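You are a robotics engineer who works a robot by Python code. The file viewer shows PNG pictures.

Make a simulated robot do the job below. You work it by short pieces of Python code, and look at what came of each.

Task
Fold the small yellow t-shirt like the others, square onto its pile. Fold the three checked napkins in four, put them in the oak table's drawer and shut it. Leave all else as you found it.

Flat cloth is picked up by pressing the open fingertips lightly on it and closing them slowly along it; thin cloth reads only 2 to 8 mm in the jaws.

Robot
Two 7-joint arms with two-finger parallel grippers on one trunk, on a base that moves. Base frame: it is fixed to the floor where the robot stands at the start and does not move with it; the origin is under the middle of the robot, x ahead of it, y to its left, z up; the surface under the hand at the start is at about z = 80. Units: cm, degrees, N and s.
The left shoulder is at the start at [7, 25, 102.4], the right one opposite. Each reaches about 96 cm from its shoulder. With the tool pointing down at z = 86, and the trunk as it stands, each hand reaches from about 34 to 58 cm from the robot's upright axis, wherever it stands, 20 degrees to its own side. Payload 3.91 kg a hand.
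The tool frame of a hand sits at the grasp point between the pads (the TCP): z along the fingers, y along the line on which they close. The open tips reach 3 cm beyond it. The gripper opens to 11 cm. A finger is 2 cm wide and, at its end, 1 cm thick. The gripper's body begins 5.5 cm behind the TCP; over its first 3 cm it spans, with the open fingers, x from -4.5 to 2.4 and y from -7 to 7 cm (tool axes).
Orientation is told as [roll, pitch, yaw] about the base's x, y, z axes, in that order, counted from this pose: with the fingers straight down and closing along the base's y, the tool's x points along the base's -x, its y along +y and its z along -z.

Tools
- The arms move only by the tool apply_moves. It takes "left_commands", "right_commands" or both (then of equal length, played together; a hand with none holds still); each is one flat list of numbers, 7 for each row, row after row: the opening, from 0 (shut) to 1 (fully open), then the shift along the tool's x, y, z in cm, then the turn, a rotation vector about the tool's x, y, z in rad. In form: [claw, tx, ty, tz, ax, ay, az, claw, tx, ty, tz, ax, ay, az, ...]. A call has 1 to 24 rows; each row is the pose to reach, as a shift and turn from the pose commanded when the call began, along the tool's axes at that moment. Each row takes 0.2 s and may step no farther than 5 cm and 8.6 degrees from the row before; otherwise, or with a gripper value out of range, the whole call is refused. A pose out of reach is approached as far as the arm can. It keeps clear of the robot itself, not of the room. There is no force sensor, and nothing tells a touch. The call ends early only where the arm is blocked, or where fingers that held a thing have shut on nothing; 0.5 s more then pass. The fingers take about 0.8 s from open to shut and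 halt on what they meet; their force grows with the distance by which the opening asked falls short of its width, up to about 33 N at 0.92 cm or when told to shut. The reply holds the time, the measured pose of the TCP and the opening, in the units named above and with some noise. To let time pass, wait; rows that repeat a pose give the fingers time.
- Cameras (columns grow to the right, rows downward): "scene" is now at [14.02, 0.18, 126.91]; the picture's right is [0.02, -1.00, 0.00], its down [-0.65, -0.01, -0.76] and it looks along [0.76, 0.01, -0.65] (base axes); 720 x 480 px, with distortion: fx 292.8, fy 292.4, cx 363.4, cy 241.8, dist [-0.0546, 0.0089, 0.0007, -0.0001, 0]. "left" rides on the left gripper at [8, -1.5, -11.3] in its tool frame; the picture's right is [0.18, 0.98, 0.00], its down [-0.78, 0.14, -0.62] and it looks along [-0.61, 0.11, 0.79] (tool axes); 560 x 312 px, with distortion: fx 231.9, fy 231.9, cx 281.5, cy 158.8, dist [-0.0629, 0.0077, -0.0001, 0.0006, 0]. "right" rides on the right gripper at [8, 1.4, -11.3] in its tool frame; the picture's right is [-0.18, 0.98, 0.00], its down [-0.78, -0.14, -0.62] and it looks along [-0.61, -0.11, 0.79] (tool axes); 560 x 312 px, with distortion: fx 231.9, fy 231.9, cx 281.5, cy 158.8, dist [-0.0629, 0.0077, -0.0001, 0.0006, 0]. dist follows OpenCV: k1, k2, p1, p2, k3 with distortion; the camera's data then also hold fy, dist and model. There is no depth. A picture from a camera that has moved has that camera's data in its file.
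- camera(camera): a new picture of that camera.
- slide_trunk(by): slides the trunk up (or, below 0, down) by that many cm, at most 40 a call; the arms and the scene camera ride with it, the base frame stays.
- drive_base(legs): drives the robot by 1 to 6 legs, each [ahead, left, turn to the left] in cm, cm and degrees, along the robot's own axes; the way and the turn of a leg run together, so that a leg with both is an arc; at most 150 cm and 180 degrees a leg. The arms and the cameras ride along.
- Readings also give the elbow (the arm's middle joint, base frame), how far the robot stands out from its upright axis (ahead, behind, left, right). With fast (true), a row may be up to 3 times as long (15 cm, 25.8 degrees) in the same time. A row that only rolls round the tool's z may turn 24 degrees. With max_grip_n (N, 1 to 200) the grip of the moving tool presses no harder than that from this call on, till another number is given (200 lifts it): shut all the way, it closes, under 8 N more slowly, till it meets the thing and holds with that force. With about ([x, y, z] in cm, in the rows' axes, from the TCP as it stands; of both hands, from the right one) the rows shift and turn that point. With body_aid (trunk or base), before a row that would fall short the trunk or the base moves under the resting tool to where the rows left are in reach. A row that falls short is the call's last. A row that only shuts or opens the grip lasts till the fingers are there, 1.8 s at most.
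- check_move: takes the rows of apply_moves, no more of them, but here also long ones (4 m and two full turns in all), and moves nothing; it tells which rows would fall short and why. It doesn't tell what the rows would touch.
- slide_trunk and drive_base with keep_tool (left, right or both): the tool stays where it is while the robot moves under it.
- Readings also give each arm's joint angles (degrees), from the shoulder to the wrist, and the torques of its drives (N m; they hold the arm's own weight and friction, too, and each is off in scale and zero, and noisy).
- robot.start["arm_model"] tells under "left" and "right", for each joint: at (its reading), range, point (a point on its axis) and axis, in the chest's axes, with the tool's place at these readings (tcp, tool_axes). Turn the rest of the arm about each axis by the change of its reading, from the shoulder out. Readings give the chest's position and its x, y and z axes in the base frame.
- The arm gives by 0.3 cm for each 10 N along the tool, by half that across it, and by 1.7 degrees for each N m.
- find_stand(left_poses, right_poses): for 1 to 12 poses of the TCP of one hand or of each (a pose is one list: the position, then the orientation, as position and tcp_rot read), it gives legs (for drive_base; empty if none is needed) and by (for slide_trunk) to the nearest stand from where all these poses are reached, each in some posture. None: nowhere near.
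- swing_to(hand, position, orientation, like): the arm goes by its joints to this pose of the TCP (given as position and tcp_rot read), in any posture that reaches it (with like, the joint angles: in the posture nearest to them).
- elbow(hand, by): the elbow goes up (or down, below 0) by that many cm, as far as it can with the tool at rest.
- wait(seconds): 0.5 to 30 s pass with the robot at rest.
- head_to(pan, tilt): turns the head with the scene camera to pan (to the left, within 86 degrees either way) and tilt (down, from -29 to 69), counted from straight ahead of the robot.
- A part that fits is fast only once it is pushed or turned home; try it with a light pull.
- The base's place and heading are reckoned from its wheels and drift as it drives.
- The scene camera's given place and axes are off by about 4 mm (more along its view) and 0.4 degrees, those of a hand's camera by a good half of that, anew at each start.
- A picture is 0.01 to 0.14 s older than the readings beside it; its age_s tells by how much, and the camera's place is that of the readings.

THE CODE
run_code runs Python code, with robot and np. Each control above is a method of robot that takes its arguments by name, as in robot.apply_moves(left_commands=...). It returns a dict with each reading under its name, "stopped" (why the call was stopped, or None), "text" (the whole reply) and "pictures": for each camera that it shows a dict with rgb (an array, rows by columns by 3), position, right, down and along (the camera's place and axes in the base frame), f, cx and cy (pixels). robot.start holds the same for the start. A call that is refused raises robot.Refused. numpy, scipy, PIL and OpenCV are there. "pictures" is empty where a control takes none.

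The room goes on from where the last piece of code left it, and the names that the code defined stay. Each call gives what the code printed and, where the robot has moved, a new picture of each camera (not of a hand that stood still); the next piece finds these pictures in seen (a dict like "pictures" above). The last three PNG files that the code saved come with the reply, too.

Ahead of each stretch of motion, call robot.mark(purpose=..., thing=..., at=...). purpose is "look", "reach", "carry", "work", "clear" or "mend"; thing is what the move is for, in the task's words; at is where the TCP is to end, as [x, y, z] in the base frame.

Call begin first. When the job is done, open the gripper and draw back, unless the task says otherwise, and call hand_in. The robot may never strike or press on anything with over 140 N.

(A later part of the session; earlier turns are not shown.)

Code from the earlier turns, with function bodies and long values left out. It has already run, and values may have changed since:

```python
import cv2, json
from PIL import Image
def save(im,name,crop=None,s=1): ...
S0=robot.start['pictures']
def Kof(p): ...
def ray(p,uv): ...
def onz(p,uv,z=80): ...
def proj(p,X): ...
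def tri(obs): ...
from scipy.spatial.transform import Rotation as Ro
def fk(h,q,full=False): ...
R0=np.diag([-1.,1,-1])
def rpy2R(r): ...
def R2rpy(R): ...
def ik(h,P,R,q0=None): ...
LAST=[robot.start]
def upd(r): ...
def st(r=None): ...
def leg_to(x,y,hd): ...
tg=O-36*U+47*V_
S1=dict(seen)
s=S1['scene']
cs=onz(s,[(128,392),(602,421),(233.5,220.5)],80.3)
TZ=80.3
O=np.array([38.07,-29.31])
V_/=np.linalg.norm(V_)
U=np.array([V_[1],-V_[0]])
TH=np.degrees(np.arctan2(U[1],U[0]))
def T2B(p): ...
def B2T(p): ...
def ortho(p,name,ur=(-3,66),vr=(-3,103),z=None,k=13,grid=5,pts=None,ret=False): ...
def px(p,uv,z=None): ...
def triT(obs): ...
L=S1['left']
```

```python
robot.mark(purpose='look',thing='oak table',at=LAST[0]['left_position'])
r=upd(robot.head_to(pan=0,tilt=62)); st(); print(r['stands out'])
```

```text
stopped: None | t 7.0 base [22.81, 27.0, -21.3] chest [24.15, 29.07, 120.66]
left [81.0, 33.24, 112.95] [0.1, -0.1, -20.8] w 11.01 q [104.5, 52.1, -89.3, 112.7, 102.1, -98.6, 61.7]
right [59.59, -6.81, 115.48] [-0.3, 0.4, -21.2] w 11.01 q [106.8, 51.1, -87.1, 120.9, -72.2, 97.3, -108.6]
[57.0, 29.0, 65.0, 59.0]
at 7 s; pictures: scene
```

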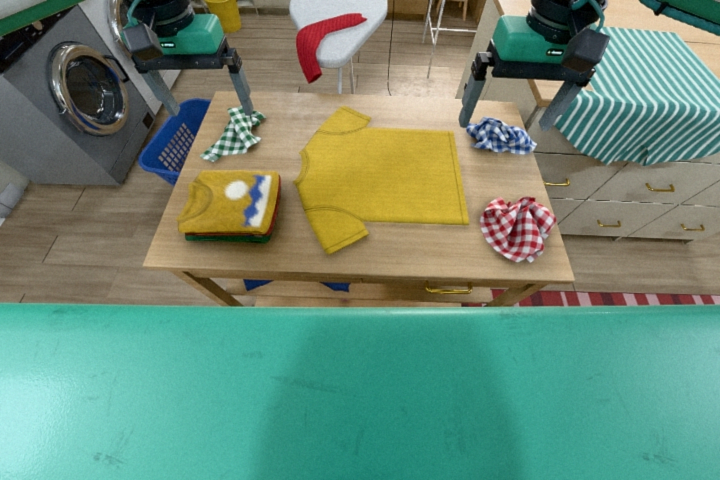

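```python
S2=dict(seen)
s0=S0['scene']
print('FR foot',px(s0,(441,459),0),'FL foot',px(s0,(238,361),0))
print('handle L',triT([(s0,(364,324)),(S1['scene'],(438,432))]),'handle R',triT([(s0,(412,341)),(S1['scene'],(486,434))]))
print('handle L',triT([(s0,(364,324)),(S0['right'],(409,47))]),'handle R',triT([(s0,(412,341)),(S0['right'],(343,32))]))
print(LAST[0]['chest axes'])
print(robot.find_stand(left_poses=[list(T2B([54,53,83.5]))+[0,0,TH-120]],right_poses=[list(T2B([46,25,83.5]))+[0,0,TH-90]]))
ortho(S2['scene'],'a.png')
save(s0,'b.png',(280,260,550,400),5)
```

```text
FR foot [2.38 2.94 0.  ] FL foot [ 1.82 96.27 -0.  ]
handle L (array([-0.53, 32.5 , 72.3 ]), array([0.16, 0.16])) handle R (array([-0.47, 21.83, 72.43]), array([0.28, 0.28]))
handle L (array([-1.13, 31.73, 72.85]), array([0.61, 0.61])) handle R (array([-0.81, 21.26, 73.11]), array([0.41, 0.41]))
[[0.933, -0.3599, -0.0036], [0.3598, 0.9328, -0.0198], [0.0105, 0.0172, 0.9998]]
{'stopped': None, 'text': 'legs: None\nby: None', 'legs': None, 'by': None, 'pictures': {}}
at 7 s; pictures: scene, a.png, b.png
```

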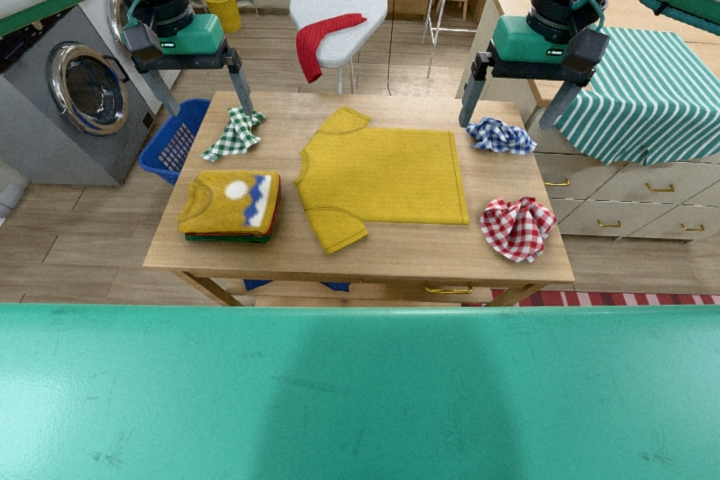

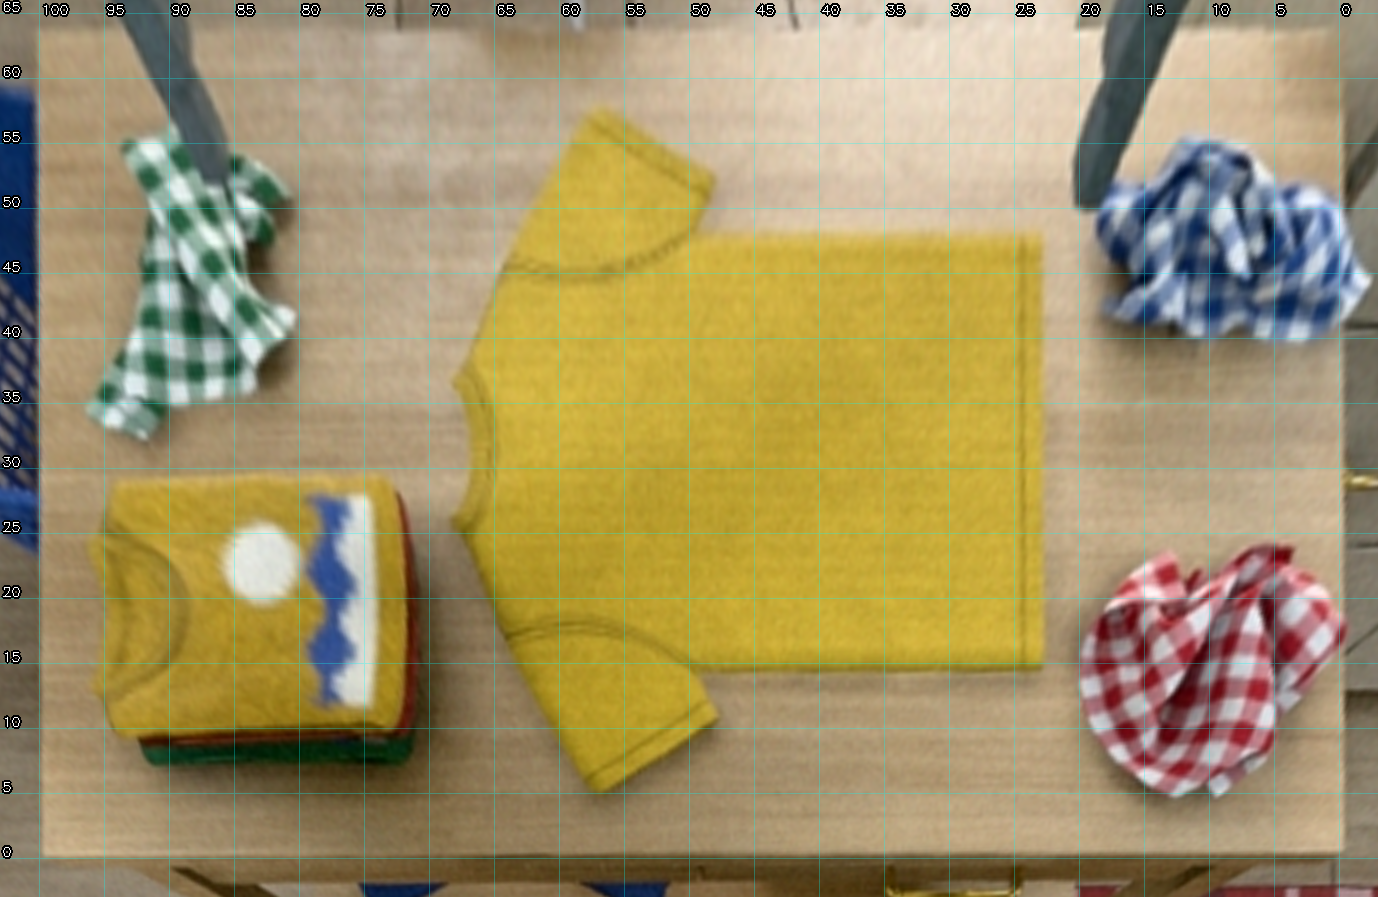

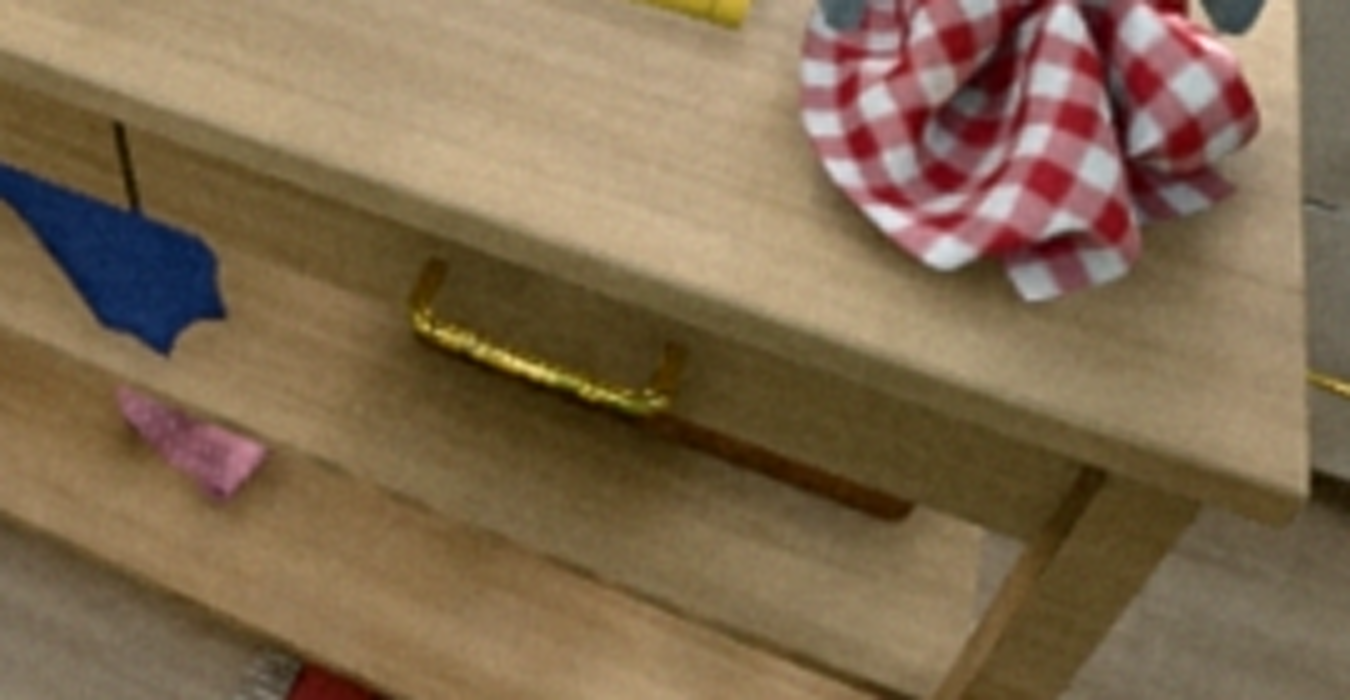

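```python
RT=Ro.from_euler('z',TH,degrees=True).as_matrix()
def par2pose(p):
    R=RT@Ro.from_rotvec(np.radians([-p[5],p[4],0])).as_matrix()@Ro.from_euler('z',p[3],degrees=True).as_matrix()@R0
    return T2B(p[:3])-3*R[:,2],R
def pose2par(P,R,yaw0=0,w=11):
    tip=B2T(P+3*R[:,2]); M=RT.T@R@R0.T; b=M[:,2]; ax=np.cross([0,0,1],b); n=np.linalg.norm(ax)
    rv=ax/n*np.arctan2(n,b[2]) if n>1e-9 else np.zeros(3)
    Z=Ro.from_rotvec(rv).as_matrix().T@M; yaw=np.degrees(np.arctan2(Z[1,0],Z[0,0])); yaw=yaw0+(yaw-yaw0+180)%360-180
    return np.r_[tip,yaw,np.degrees(rv[1]),-np.degrees(rv[0]),w]
CMD={'left':np.array([0,0,0,0,0,0,11.]),'right':np.array([0,0,0,0,0,0,11.])}
def meas(h,r=None):
    r=r or LAST[0]; return pose2par(np.array(r[h+'_position']),rpy2R(r[h+'_tcp_rot']),CMD[h][3],r[h+'_grip_width'])
def sync(hs=('left','right')):
    for h in hs:
        w=CMD[h][6]; CMD[h]=meas(h); CMD[h][6]=w
def rows_of(h,path):
    P0,Rr=par2pose(CMD[h]); out=[]
    for p in path:
        P,R=par2pose(p); out+=[float(np.clip(p[6]/11,0,1))]+list(map(float,Rr.T@(P-P0)))+list(map(float,Ro.from_matrix(Rr.T@R).as_rotvec()))
    return out
from scipy.interpolate import PchipInterpolator
def path(h,keys):
    """keys: [(row, [u,v,z,yaw,lu,lv,w])...]; smooth through the keys, at rest at both ends"""
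    t=[0]+[k[0] for k in keys]; Y=[CMD[h]]+[np.array(k[1],float) for k in keys]
    f=PchipInterpolator([-1]+t+[t[-1]+1],np.array([Y[0]]+Y+[Y[-1]]))
    return f(np.arange(1,t[-1]+1))
def steps(h,pa):
    ps=[par2pose(p) for p in [CMD[h]]+list(pa)]
    return max(np.linalg.norm(a[0]-b[0]) for a,b in zip(ps,ps[1:])),max(np.degrees(Ro.from_matrix(a[1].T@b[1]).magnitude()) for a,b in zip(ps,ps[1:]))
def show(r=None):
    r=r or LAST[0]; print('stopped:',r.get('stopped'),'t',r['clock'])
    for h in ('left','right'): print(h[0],'meas',meas(h,r),'cmd',CMD[h],'\n   q',r[h+'_joint angles'],'tq',r[h+'_joint torques'])
def go(L=None,R=None,check=False,quiet=False,**kw):
    pa={h:(np.array(k) if isinstance(k,np.ndarray) else path(h,k)) for h,k in (('left',L),('right',R)) if k is not None}
    n=max(len(p) for p in pa.values())
    for h in pa: pa[h]=np.vstack([pa[h]]+[pa[h][-1:]]*(n-len(pa[h])))
    sp={h:steps(h,pa[h]) for h in pa}
    if any(a>4.95 or b>8.5 for a,b in sp.values()): kw['fast']=True
    args={h+'_commands':rows_of(h,pa[h]) for h in pa}
    if check:
        print({h:np.round(v,1) for h,v in sp.items()},robot.check_move(**args)['text']); return
    r=upd(robot.apply_moves(**args,**kw))
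    for h in pa: CMD[h]=pa[h][-1].copy()
    if r['stopped']: print('STOPPED',r['text'][:600])
    if not quiet: show()
    return r
def mark(purpose,thing,p): robot.mark(purpose=purpose,thing=thing,at=[float(x) for x in par2pose(np.array(p,float))[0]])
def chestT(): return B2T(LAST[0]['chest position'])
def ikT(h,p,q0=None):
    P,R=par2pose(np.array(p,float)); C=np.array(LAST[0]['chest axes']).T
    q,e=ik(h,C.T@(P-LAST[0]['chest position']),C.T@R,LAST[0][h+'_joint angles'] if q0 is None else q0); return np.round(q),round(float(e),1)
sync()
tg=T2B([-30.5,38.5,0])[:2]
mark('reach','small yellow t-shirt',[27,67,110,0,0,0,11])
r=upd(robot.drive_base(legs=[leg_to(*tg,TH)])); sync(); show(); print(r['text'][:200]); print(chestT(),r['chest axes'],B2T(r['robot x, y, heading']))
```

```text
stopped: None t 8.7
l meas [ 21.52  65.53 109.96   0.38  -0.1   -0.1   11.01] cmd [ 21.52  65.53 109.96   0.38  -0.1   -0.1   11.  ] 
   q [104.5, 52.2, -89.3, 112.7, 102.1, -98.6, 61.7] tq [20.49, -3.03, 9.96, -2.22, -0.19, 0.43, 0.04]
r meas [ 15.95  20.4  112.53  -0.02   0.4    0.3   11.01] cmd [ 15.95  20.4  112.53  -0.02   0.4    0.3   11.  ] 
   q [106.8, 51.1, -87.1, 120.9, -72.2, 97.3, -108.5] tq [24.65, -2.29, 9.83, -1.1, -0.1, -0.05, 0.28]
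clock: 8.7
left_position: [83.46, 22.62, 112.96]
left_tcp_rot: [0.1, -0.1, -22.6]
left_grip_width: 11.01
left_joint angles: [104.5, 52.2, -89.3, 112.7, 102.1, -98.6, 61.7]
left_joint torques: [20.49, 
[-30.    41.04 120.65] [[0.921, -0.3897, -0.0032], [0.3895, 0.9208, -0.0204], [0.0109, 0.0176, 0.9998]] [-30.52  38.84 -22.6 ]
at 9 s; pictures: scene, right, left
```

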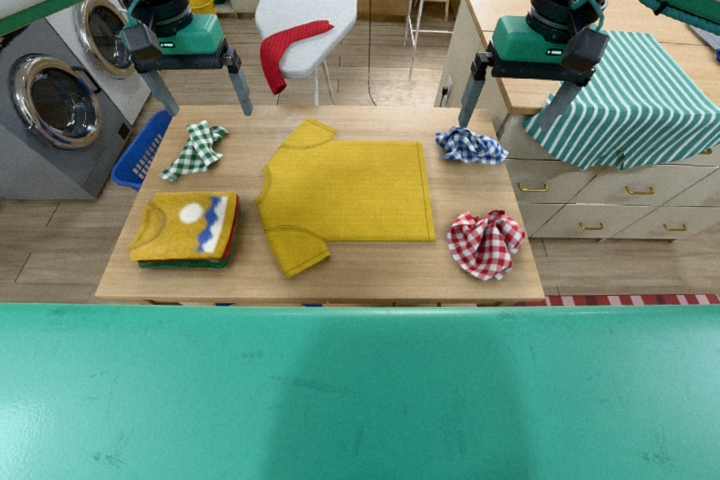

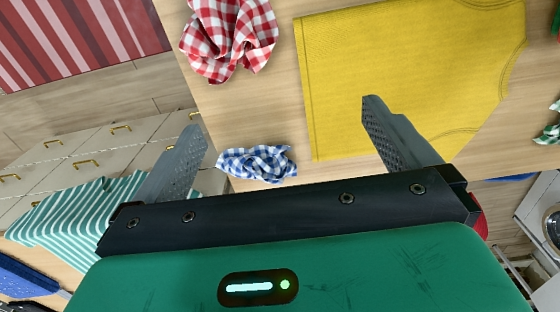

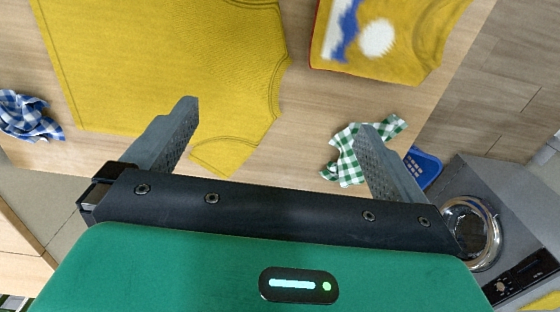

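```python
S3=dict(seen)
ortho(S3['scene'],'a.png'); ortho(S3['left'],'b.png',ur=(5,62),vr=(15,100),k=15); ortho(S3['right'],'c.png',ur=(5,62),vr=(-5,75),k=15)
for h,p in [('left',[8.5,53.5,80.3,-60,0,0,4]),('left',[8.5,53.5,80.3,-90,0,0,4]),('right',[15.5,25.5,80.3,-90,0,0,4]),('left',[54,53,80.3,-90,0,0,4]),('left',[54,53,80.3,-120,0,0,4]),('left',[54,53,80.3,-120,-8,-13,4]),('right',[46,25.5,80.3,-90,0,0,4])]:
    print(h,p,ikT(h,p)); print('   ',robot.check_move(**{h+'_commands':rows_of(h,[np.array(p,float)])})['text'])
```

```text
left [8.5, 53.5, 80.3, -60, 0, 0, 4] (array([  79.,   38., -110.,  126.,   67.,  -76.,   33.]), 0.0)
    every row is in reach
left [8.5, 53.5, 80.3, -90, 0, 0, 4] (array([  82.,   37., -113.,  126.,   68.,  -73.,    4.]), 0.0)
    every row is in reach
right [15.5, 25.5, 80.3, -90, 0, 0, 4] (array([  69.,   42.,  -95.,  117., -112.,   79.,  -13.]), 0.0)
    every row is in reach
left [54, 53, 80.3, -90, 0, 0, 4] (array([ 77.,  -6., -92.,   6.,  88., -75., -77.]), 2.8)
    left hand would fall short: row 1 (row 1: the arm is stretched; short by 3.4 cm and 7.0 degrees; no clear posture reaches the last pose from here; it does with the base 10.0 cm ahead and 0.0 to the left; it does with the tool turned by [-12.0, -28.0, 0.0] degrees about the base axes; with body_aid the robot looks for a place from which the rows are in reach)
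left [54, 53, 80.3, -120, 0, 0, 4] (array([  77.,   -6.,  -93.,    6.,   89.,  -75., -107.]), 2.8)
    left hand would fall short: row 1 (row 1: joint 4 at its end (1 is at the shoulder); short by 3.4 cm and 9.0 degrees; no clear posture reaches the last pose from here; it does with the base 10.0 cm ahead and 0.0 to the left; with body_aid the robot looks for a place from which the rows are in reach)
left [54, 53, 80.3, -120, -8, -13, 4] (array([  77.,  -10., -104.,    6.,   84.,  -71.,  -99.]), 1.3)
    left hand would fall short: row 1 (row 1: the arm is stretched; short by 1.4 cm and 4.0 degrees; the last pose is in reach with the trunk moved by -5.0 cm; with body_aid the robot looks for a place from which the rows are in reach)
right [46, 25.5, 80.3, -90, 0, 0, 4] (array([  79.,   14., -100.,   46.,  -88.,   73.,  -57.]), 0.0)
    every row is in reach
at 9 s; pictures: scene, a.png, b.png, c.png
```

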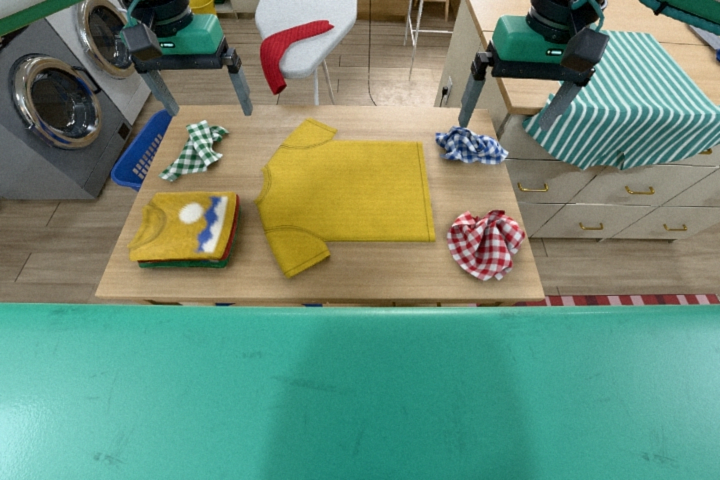

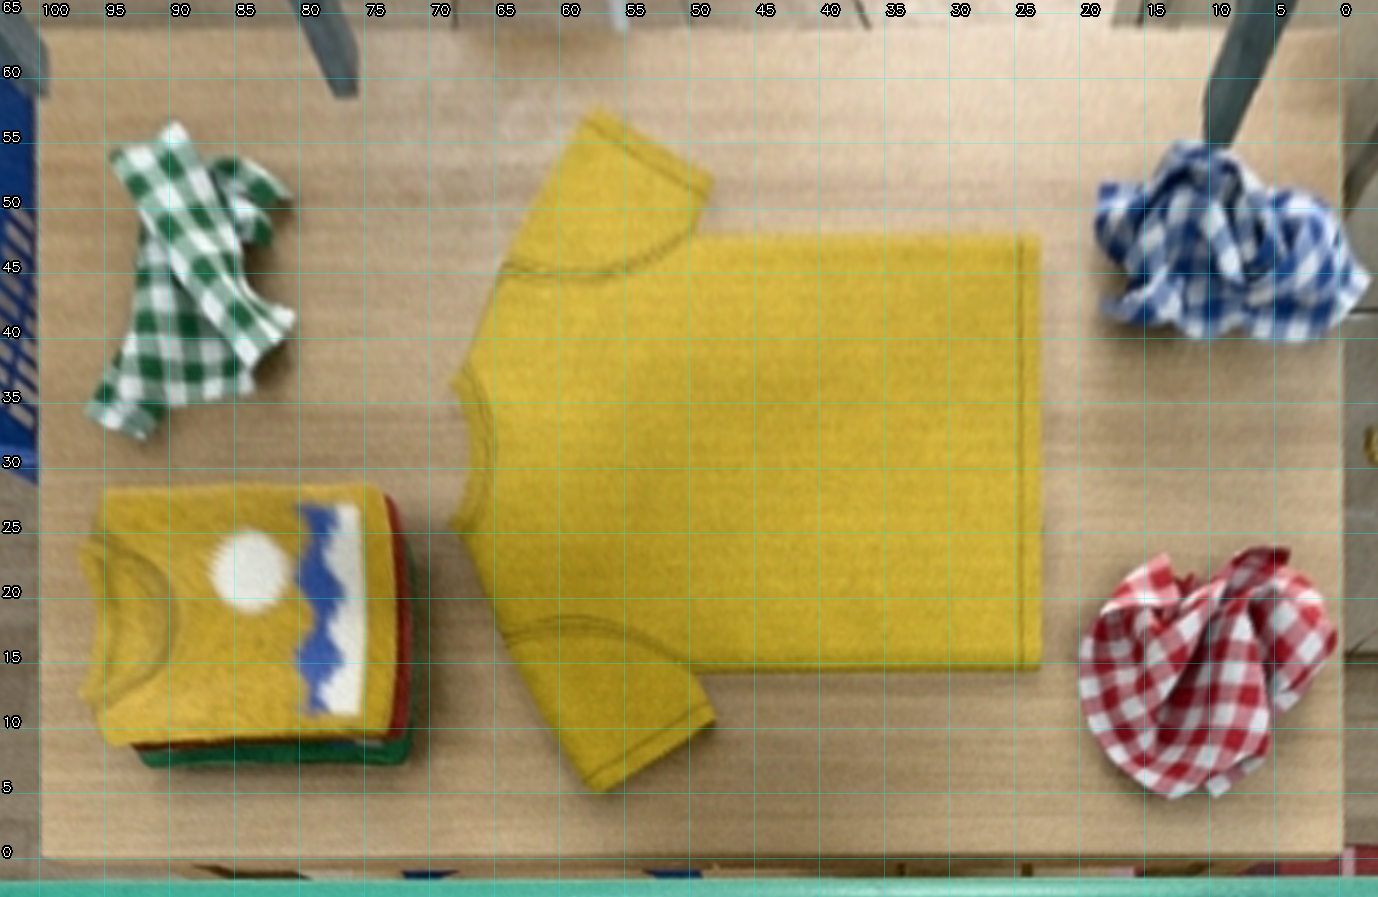

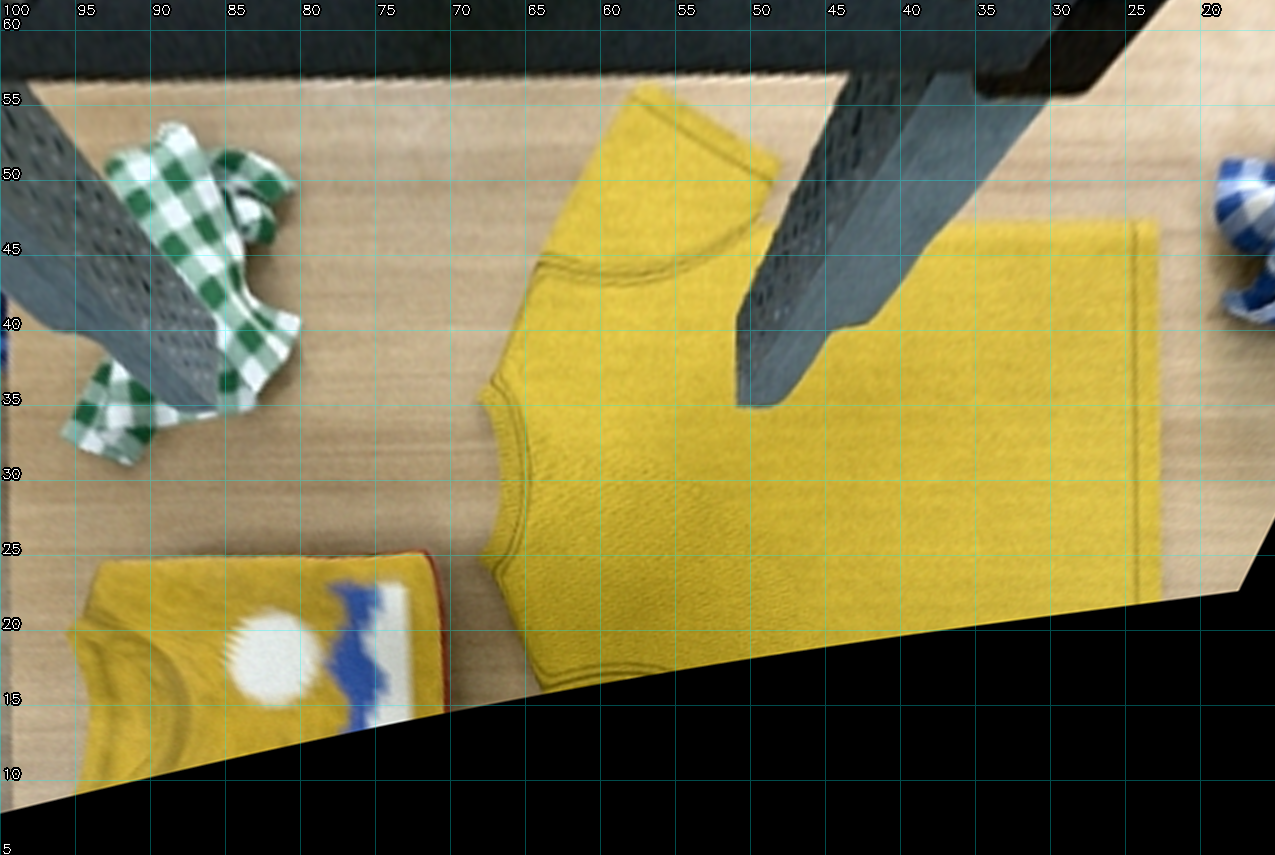

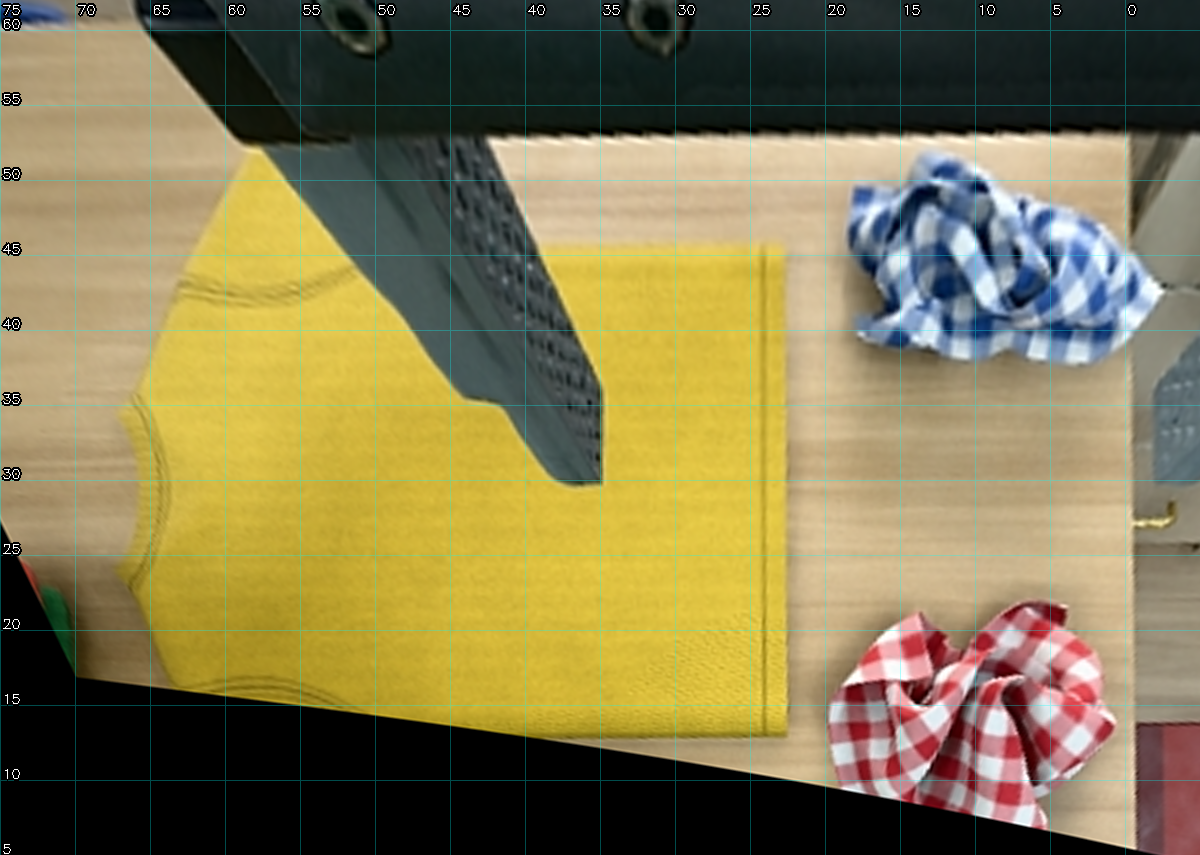

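```python
pL=[9.2,54.6,83,-58.5,0,0,3.8]; pR=[16.5,24.8,83,-90,0,0,3.8]
mark('reach','small yellow t-shirt',pL)
kL=[(8,[11,55.5,90,-50,0,0,4.5]),(12,pL)]; kR=[(8,[16.5,25,92,-72,0,0,4.5]),(12,pR)]
go(kL,kR,check=True)
r=go(kL,kR)
```

```text
{'left': array([4.2, 8.7]), 'right': array([ 3.5, 12.2])} every row is in reach
stopped: None t 12.7
l meas [  9.11  54.38  82.97 -58.32   0.    -0.     3.68] cmd [  9.2  54.6  83.  -58.5   0.    0.    3.8] 
   q [78.9, 40.8, -105.8, 128.2, 68.5, -78.8, 32.5] tq [18.67, 0.4, 8.32, 1.97, -0.17, 0.34, -0.07]
r meas [ 16.51  24.54  82.9  -89.92  -0.1    0.1    3.84] cmd [ 16.5  24.8  83.  -90.    0.    0.    3.8] 
   q [82.8, 41.9, -107.6, 117.5, -105.8, 71.9, -11.1] tq [27.44, 1.86, 9.91, 2.98, -0.12, -0.18, 0.24]
at 13 s; pictures: scene, right, left
```

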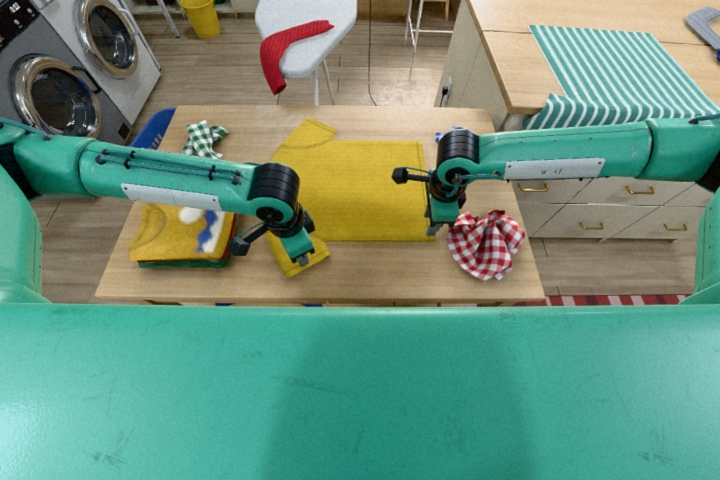

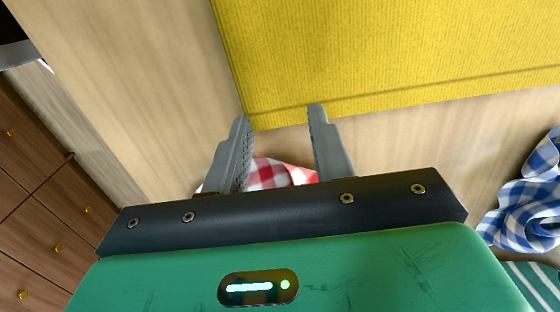

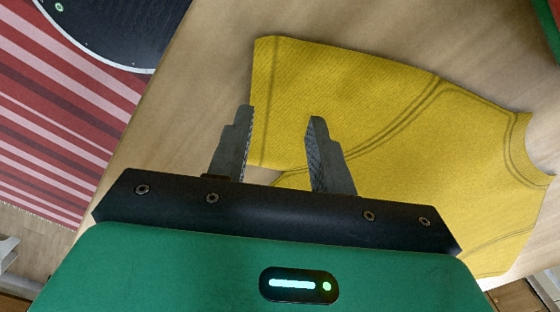

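```python
S4=dict(seen)
def tips(h,p=None):
    p=meas(h) if p is None else np.array(p,float); P,R=par2pose(p); w=p[6]/2
    return np.array([P+R@[sx,sy*(w+t),3] for sy in (-1,1) for t in (0,1) for sx in (-1,1)])
def hv(h,name,p=None,s=2.5,z=None,S=None):
    pic=(S or seen)[h]; im=cv2.resize(np.ascontiguousarray(pic['rgb']),None,fx=s,fy=s,interpolation=cv2.INTER_CUBIC)
    T=tips(h,p)
    for q in proj(pic,T): cv2.circle(im,tuple(int(x) for x in (q+.5)*s),2,(255,0,0),-1)
    T[:,2]=TZ if z is None else z
    for q in proj(pic,T): cv2.circle(im,tuple(int(x) for x in (q+.5)*s),3,(255,0,255),-1)
    Image.fromarray(im).save(name)
hv('left','a.png');hv('right','b.png')
print('hem corner',px(S4['right'],(253,132.5)),triT([(S4['right'],(253,132.5)),(S3['right'],(292.5,18.5))]),triT([(S4['right'],(253,132.5)),(S3['scene'],(435.5,241))]))
print('sleeve tip',px(S4['left'],(254,39)),triT([(S4['left'],(254,39)),(S3['scene'],(289,279))]))
print('collar',triT([(S4['left'],(532,112)),(S3['left'],(290.5,61))]))
print('base edge',px(S4['left'],(150,73),20),px(S4['left'],(100,66),20),px(S4['left'],(60,40),20))
ortho(S4['left'],'c.png',ur=(-3,35),vr=(35,80),k=22)
```

```text
hem corner [13.68 22.71 80.3 ] (array([13.31, 22.52, 79.71]), array([0.28, 0.28])) (array([13.95, 23.25, 81.33]), array([0.05, 0.05]))
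sleeve tip [ 4.4  56.95 80.3 ] (array([ 4.51, 56.85, 80.2 ]), array([0.13, 0.13]))
collar (array([24.51, 68.09, 80.84]), array([0.32, 0.32]))
base edge [-13.29  13.36  20.  ] [-27.55   4.4   20.  ] [-40.62   4.22  20.  ]
at 13 s; pictures: a.png, b.png, c.png
```

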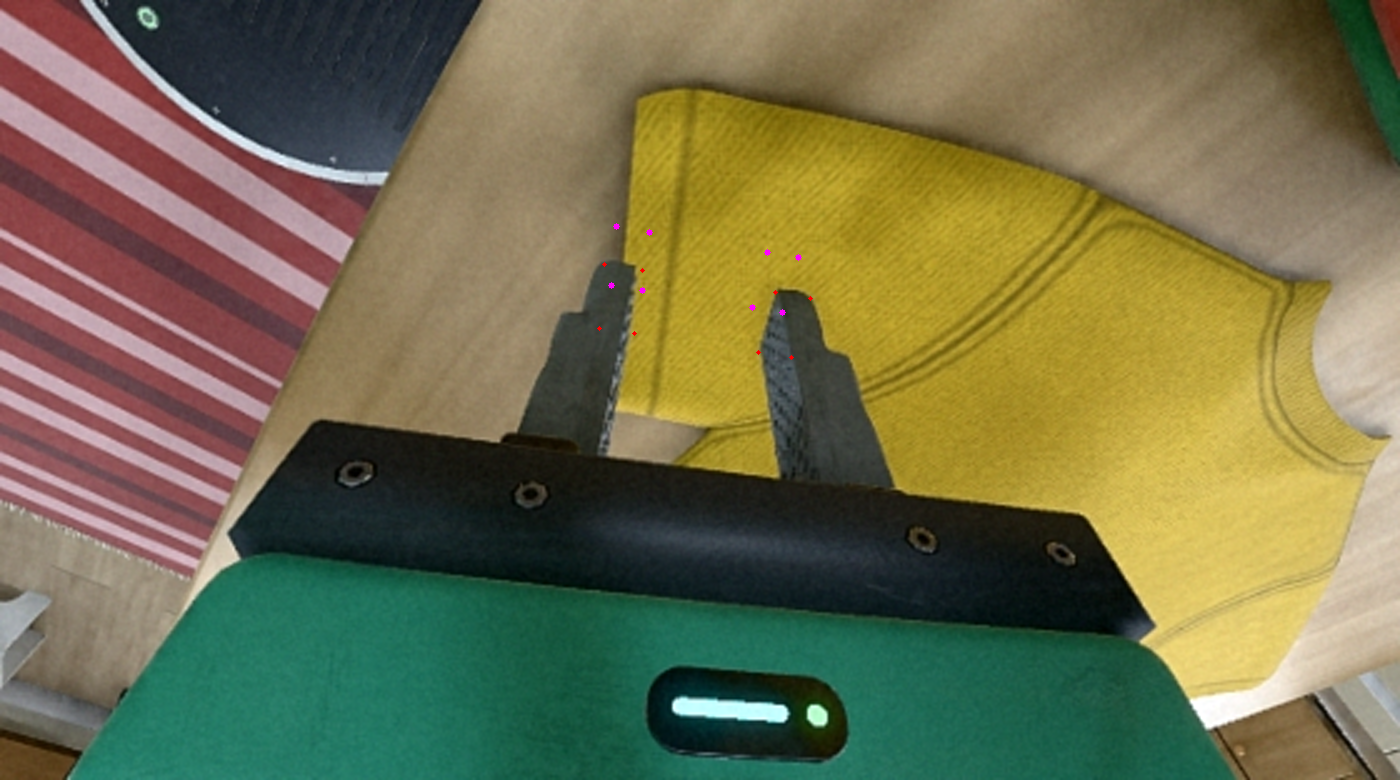

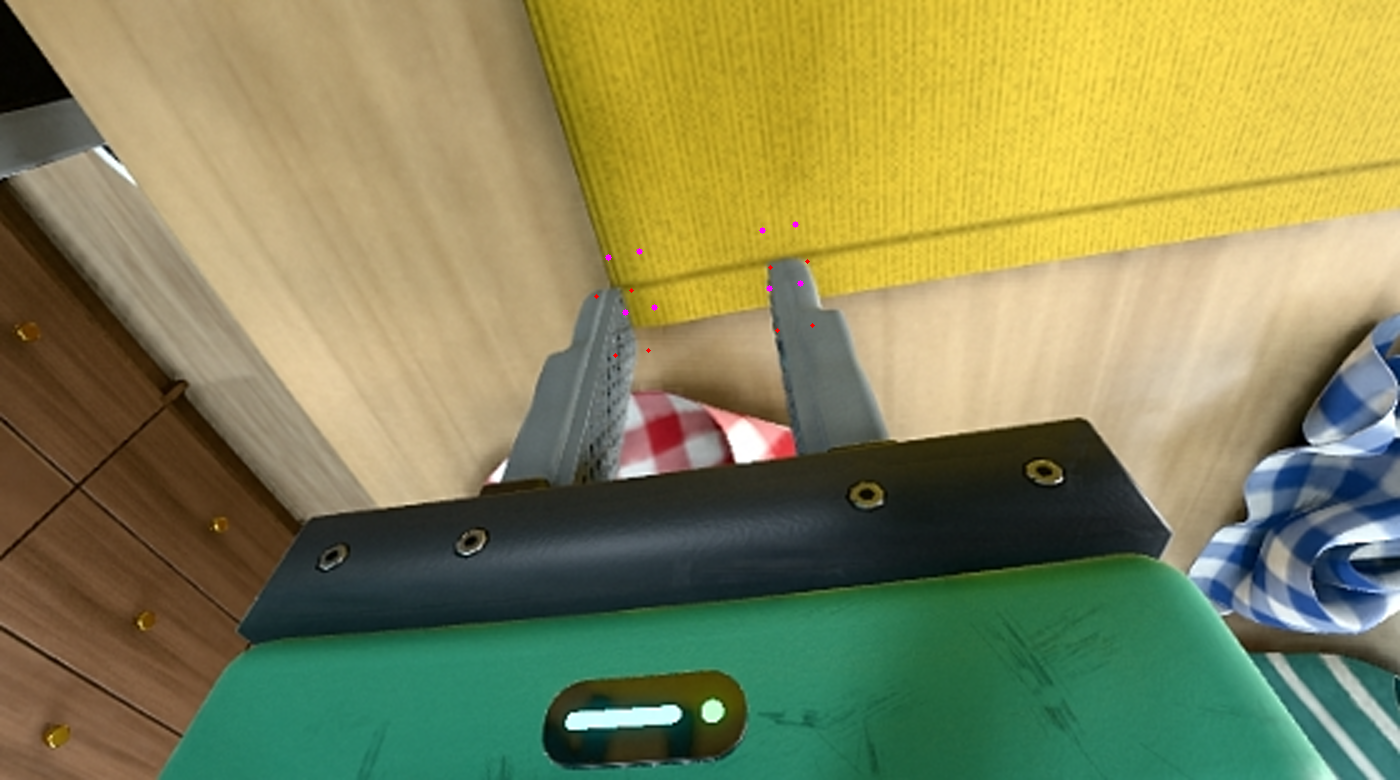

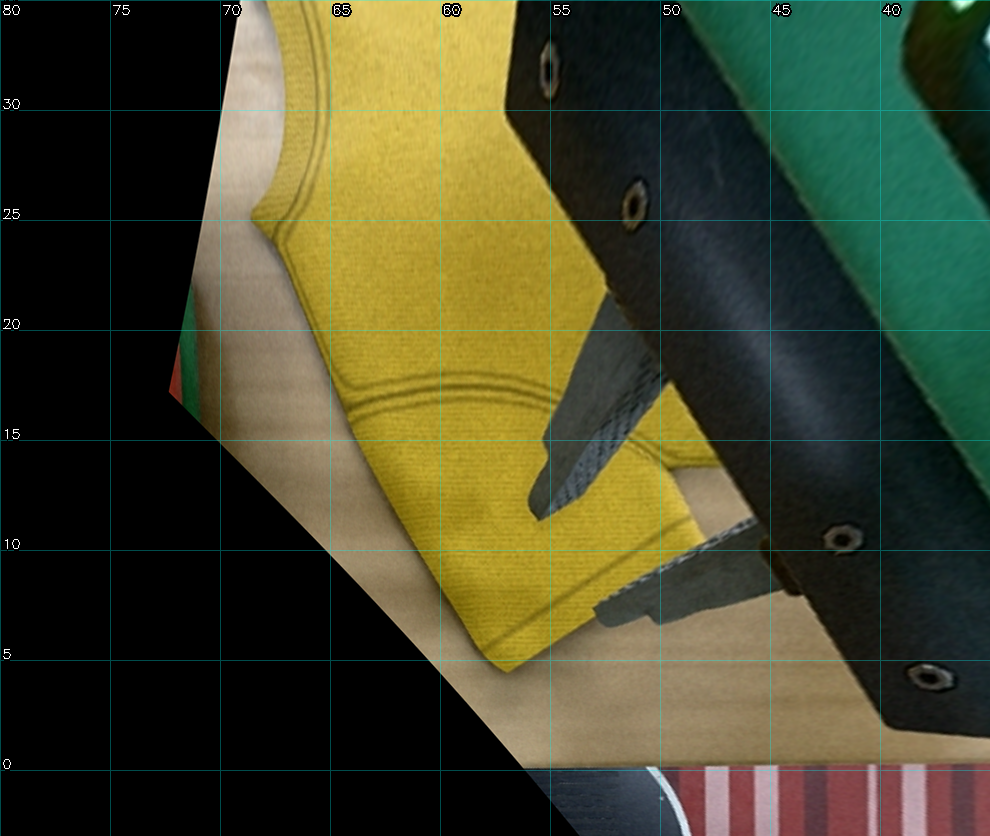

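```python
def jac(h,q):
    P,A=fk(h,q); J=np.zeros((6,7))
    for i in range(7):
        q2=np.array(q,float); q2[i]+=0.1; P2,A2=fk(h,q2)
        J[:3,i]=(P2-P)/100/np.radians(0.1); J[3:,i]=Ro.from_matrix(A2@A.T).as_rotvec()/np.radians(0.1)
    return J
def force(h,r0,r1=None):
    r1=r1 or LAST[0]; dt=np.array(r1[h+'_joint torques'])-r0[h+'_joint torques']; J=jac(h,r1[h+'_joint angles'])[:3]
    W=np.diag([1,1,1.5,1.5,3,3,3]); return -np.linalg.lstsq(W@J.T,W@dt,rcond=None)[0]
ref=LAST[0]
pL=[9.2,54.6,80.4,-58.5,0,0,3.8]; pR=[16.6,24.9,80.4,-90,0,0,3.8]
mark('reach','small yellow t-shirt',pL)
r=go([(4,pL)],[(4,pR)])
print(force('left',ref),force('right',ref))
```

```text
stopped: None t 13.9
l meas [  9.1   54.43  80.39 -58.42   0.05  -0.09   3.68] cmd [  9.2  54.6  80.4 -58.5   0.    0.    3.8] 
   q [76.2, 40.4, -107.0, 126.3, 65.4, -77.2, 32.1] tq [18.47, -0.74, 8.07, 2.37, 0.06, 0.31, 0.14]
r meas [ 16.53  24.68  80.27 -89.92  -0.1    0.1    3.84] cmd [ 16.6  24.9  80.4 -90.    0.    0.    3.8] 
   q [80.3, 40.8, -108.6, 115.5, -108.3, 70.1, -11.0] tq [28.13, 2.24, 10.18, 2.38, -0.03, -0.05, 0.24]
[ 1.13  0.58 -0.03] [-0.53  0.9  -0.93]
at 14 s; pictures: scene, right, left
```

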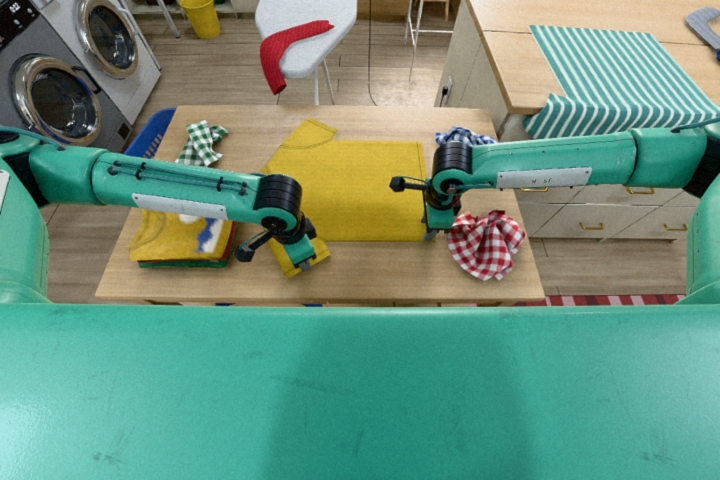

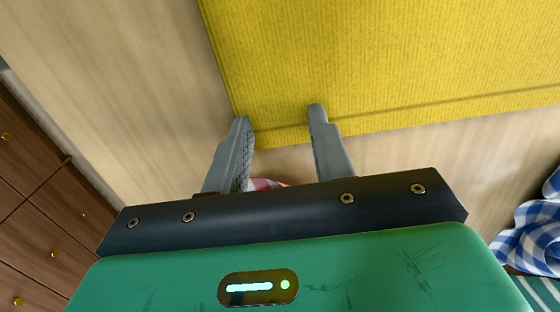

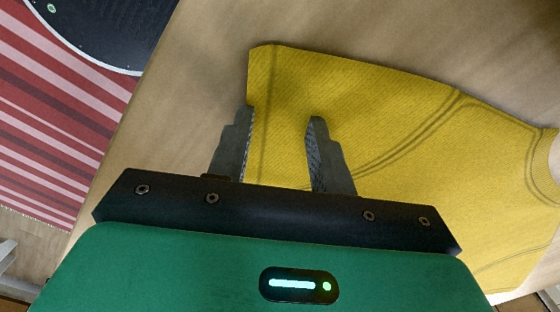

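```python
def press(hs=('left','right'),ref=None,fmin=3.5,step=0.25,nmax=6):
    ref=ref or LAST[0]; todo=list(hs)
    for i in range(nmax):
        k={}
        for h in todo: p=CMD[h].copy(); p[2]-=step; k[h]=np.array([p])
        go(k.get('left'),k.get('right'),quiet=True)
        for h in list(todo):
            f=force(h,ref); print(h,'cmd z %.2f meas %.2f'%(CMD[h][2],meas(h)[2]),f)
            if f[2]>fmin: todo.remove(h)
        if not todo: break
press(ref=ref,step=0.3,nmax=4)
```

```text
left cmd z 80.10 meas 80.28 [1.06 0.59 5.48]
right cmd z 80.10 meas 80.03 [ 0.01  0.11 -0.08]
right cmd z 79.80 meas 79.98 [ 0.04 -3.04  9.94]
at 15 s; pictures: scene
```

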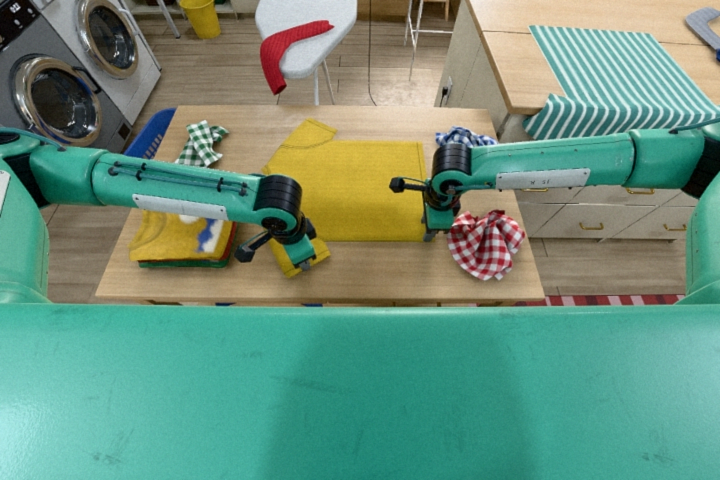

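```python
def ydir(p): a=np.radians(p[3]); return np.array([-np.sin(a),np.cos(a)])
def pinch_path(h,sgn,n=7,dz=0,wend=0.5,extra=2):
    """sgn=+1: the finger on the tool's +y side stays; -1: the other; 0: both move"""
    p0=CMD[h].copy(); out=[]
    for i in range(1,n+1):
        p=p0.copy(); p[6]=p0[6]+(0-p0[6])*i/n; d=(p0[6]-max(p[6],wend))/2
        p[:2]+=sgn*d*ydir(p0); p[2]+=dz*min(1,i/2); out.append(p)
    return np.array(out+[out[-1]]*extra)
mark('work','small yellow t-shirt',CMD['left'])
r=go(pinch_path('left',1),pinch_path('right',1,dz=0.12))
print(force('left',ref),force('right',ref))
```

```text
stopped: None t 17.6
l meas [ 10.47  55.24  80.3  -58.52   0.03   0.14   0.35] cmd [ 10.61  55.46  80.1  -58.5    0.     0.     0.  ] 
   q [76.5, 41.6, -106.7, 124.5, 66.3, -76.4, 28.9] tq [17.39, 0.42, 6.91, 1.34, -0.63, 0.28, 0.07]
r meas [ 18.13  24.67  80.04 -89.82   0.1    0.2    0.32] cmd [ 18.25  24.9   79.92 -90.     0.     0.     0.  ] 
   q [80.1, 39.9, -108.0, 112.3, -106.9, 69.9, -13.6] tq [25.77, 1.95, 9.16, 2.07, -0.23, -0.38, 0.26]
[-0.96 -0.1   4.85] [-1.34 -0.75  4.42]
at 18 s; pictures: scene, right, left
```

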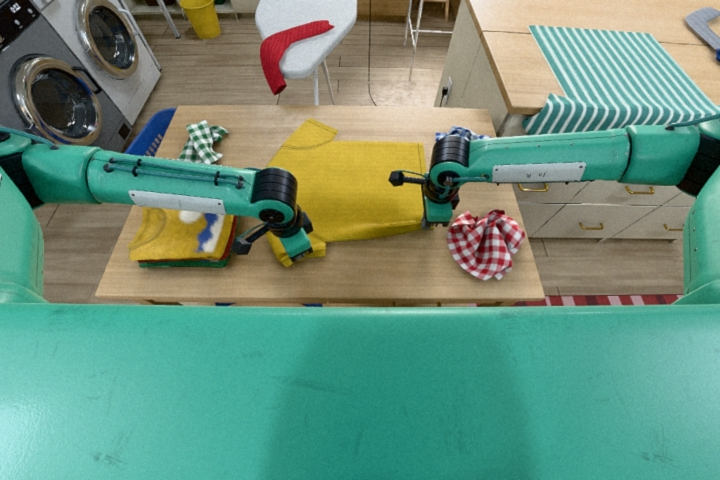

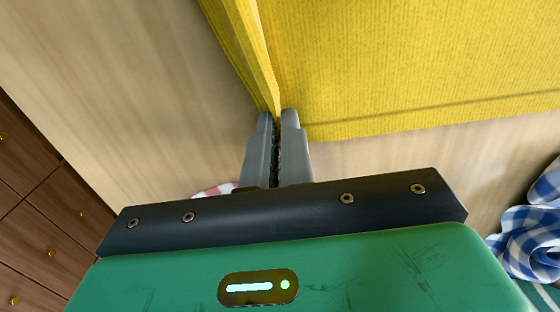

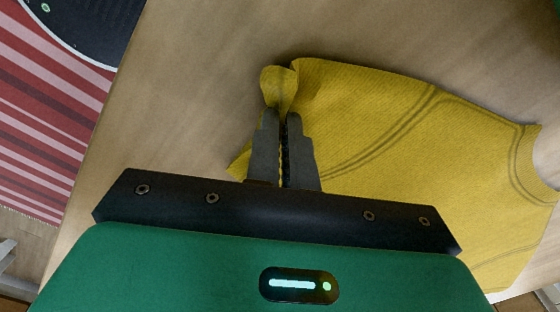

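```python
def ease(n): t=np.arange(1,n+1)/n; return 0.5-0.5*np.cos(np.pi*t)
def arc(h,end,hgt,n=16):
    p0=CMD[h].copy(); end=np.array(end,float); out=[]
    e=0.6*ease(n)+0.4*np.arange(1,n+1)/n
    for s_ in e:
        a=np.pi*s_; p=p0+(end-p0)*s_
        p[:2]=p0[:2]+(end[:2]-p0[:2])*(1-np.cos(a))/2; p[2]+=hgt*np.sin(a); out.append(p)
    return np.array(out)
eL=[32.0,55.4,82.0,-115,32,0,0]; eR=[24.9,24.9,82.0,-90,35,0,0]
aL=arc('left',eL,8.5,16); aR=arc('right',eR,3.6,16)
go(aL,aR,check=True)
mark('work','small yellow t-shirt',eL)
r=go(aL,aR)
```

```text
{'left': array([2.9, 5.4]), 'right': array([1. , 2.9])} every row is in reach
stopped: None t 21.4
l meas [  31.9    55.21   82.01 -115.03   31.82    0.12    0.32] cmd [  32.    55.4   82.  -115.    32.     0.     0. ] 
   q [77.7, 17.9, -98.5, 55.8, 105.8, -98.8, -76.9] tq [29.76, -0.94, 9.32, 0.44, 0.34, -0.03, -0.07]
r meas [ 24.83  24.62  81.85 -90.18  34.7    0.1    0.32] cmd [ 24.9  24.9  82.  -90.   35.    0.    0. ] 
   q [78.2, 26.1, -102.3, 72.9, -69.5, 93.5, -45.0] tq [35.66, 2.85, 11.0, 1.46, 0.27, 0.38, 0.2]
at 21 s; pictures: scene, right, left
```

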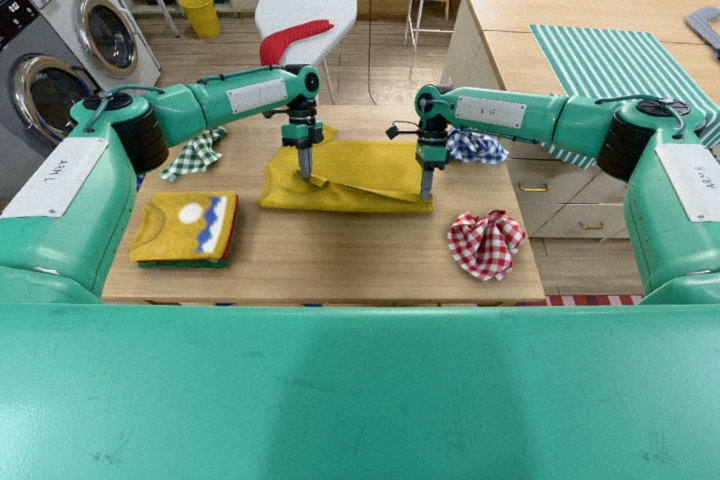

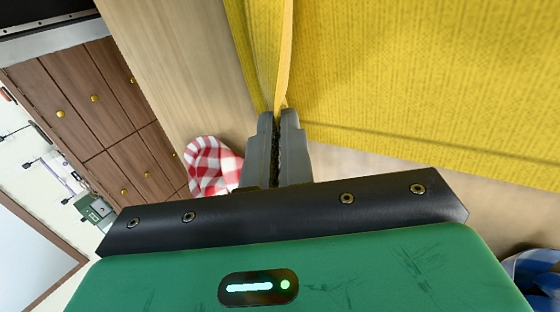

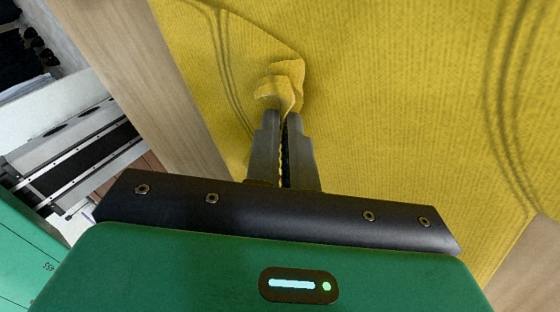

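```python
ortho(seen['scene'],'a.png',ur=(10,62),vr=(15,75),k=20,z=81); save(seen['scene'],'b.png',(240,130,460,230),6)
```

```text
at 21 s; pictures: a.png, b.png
```

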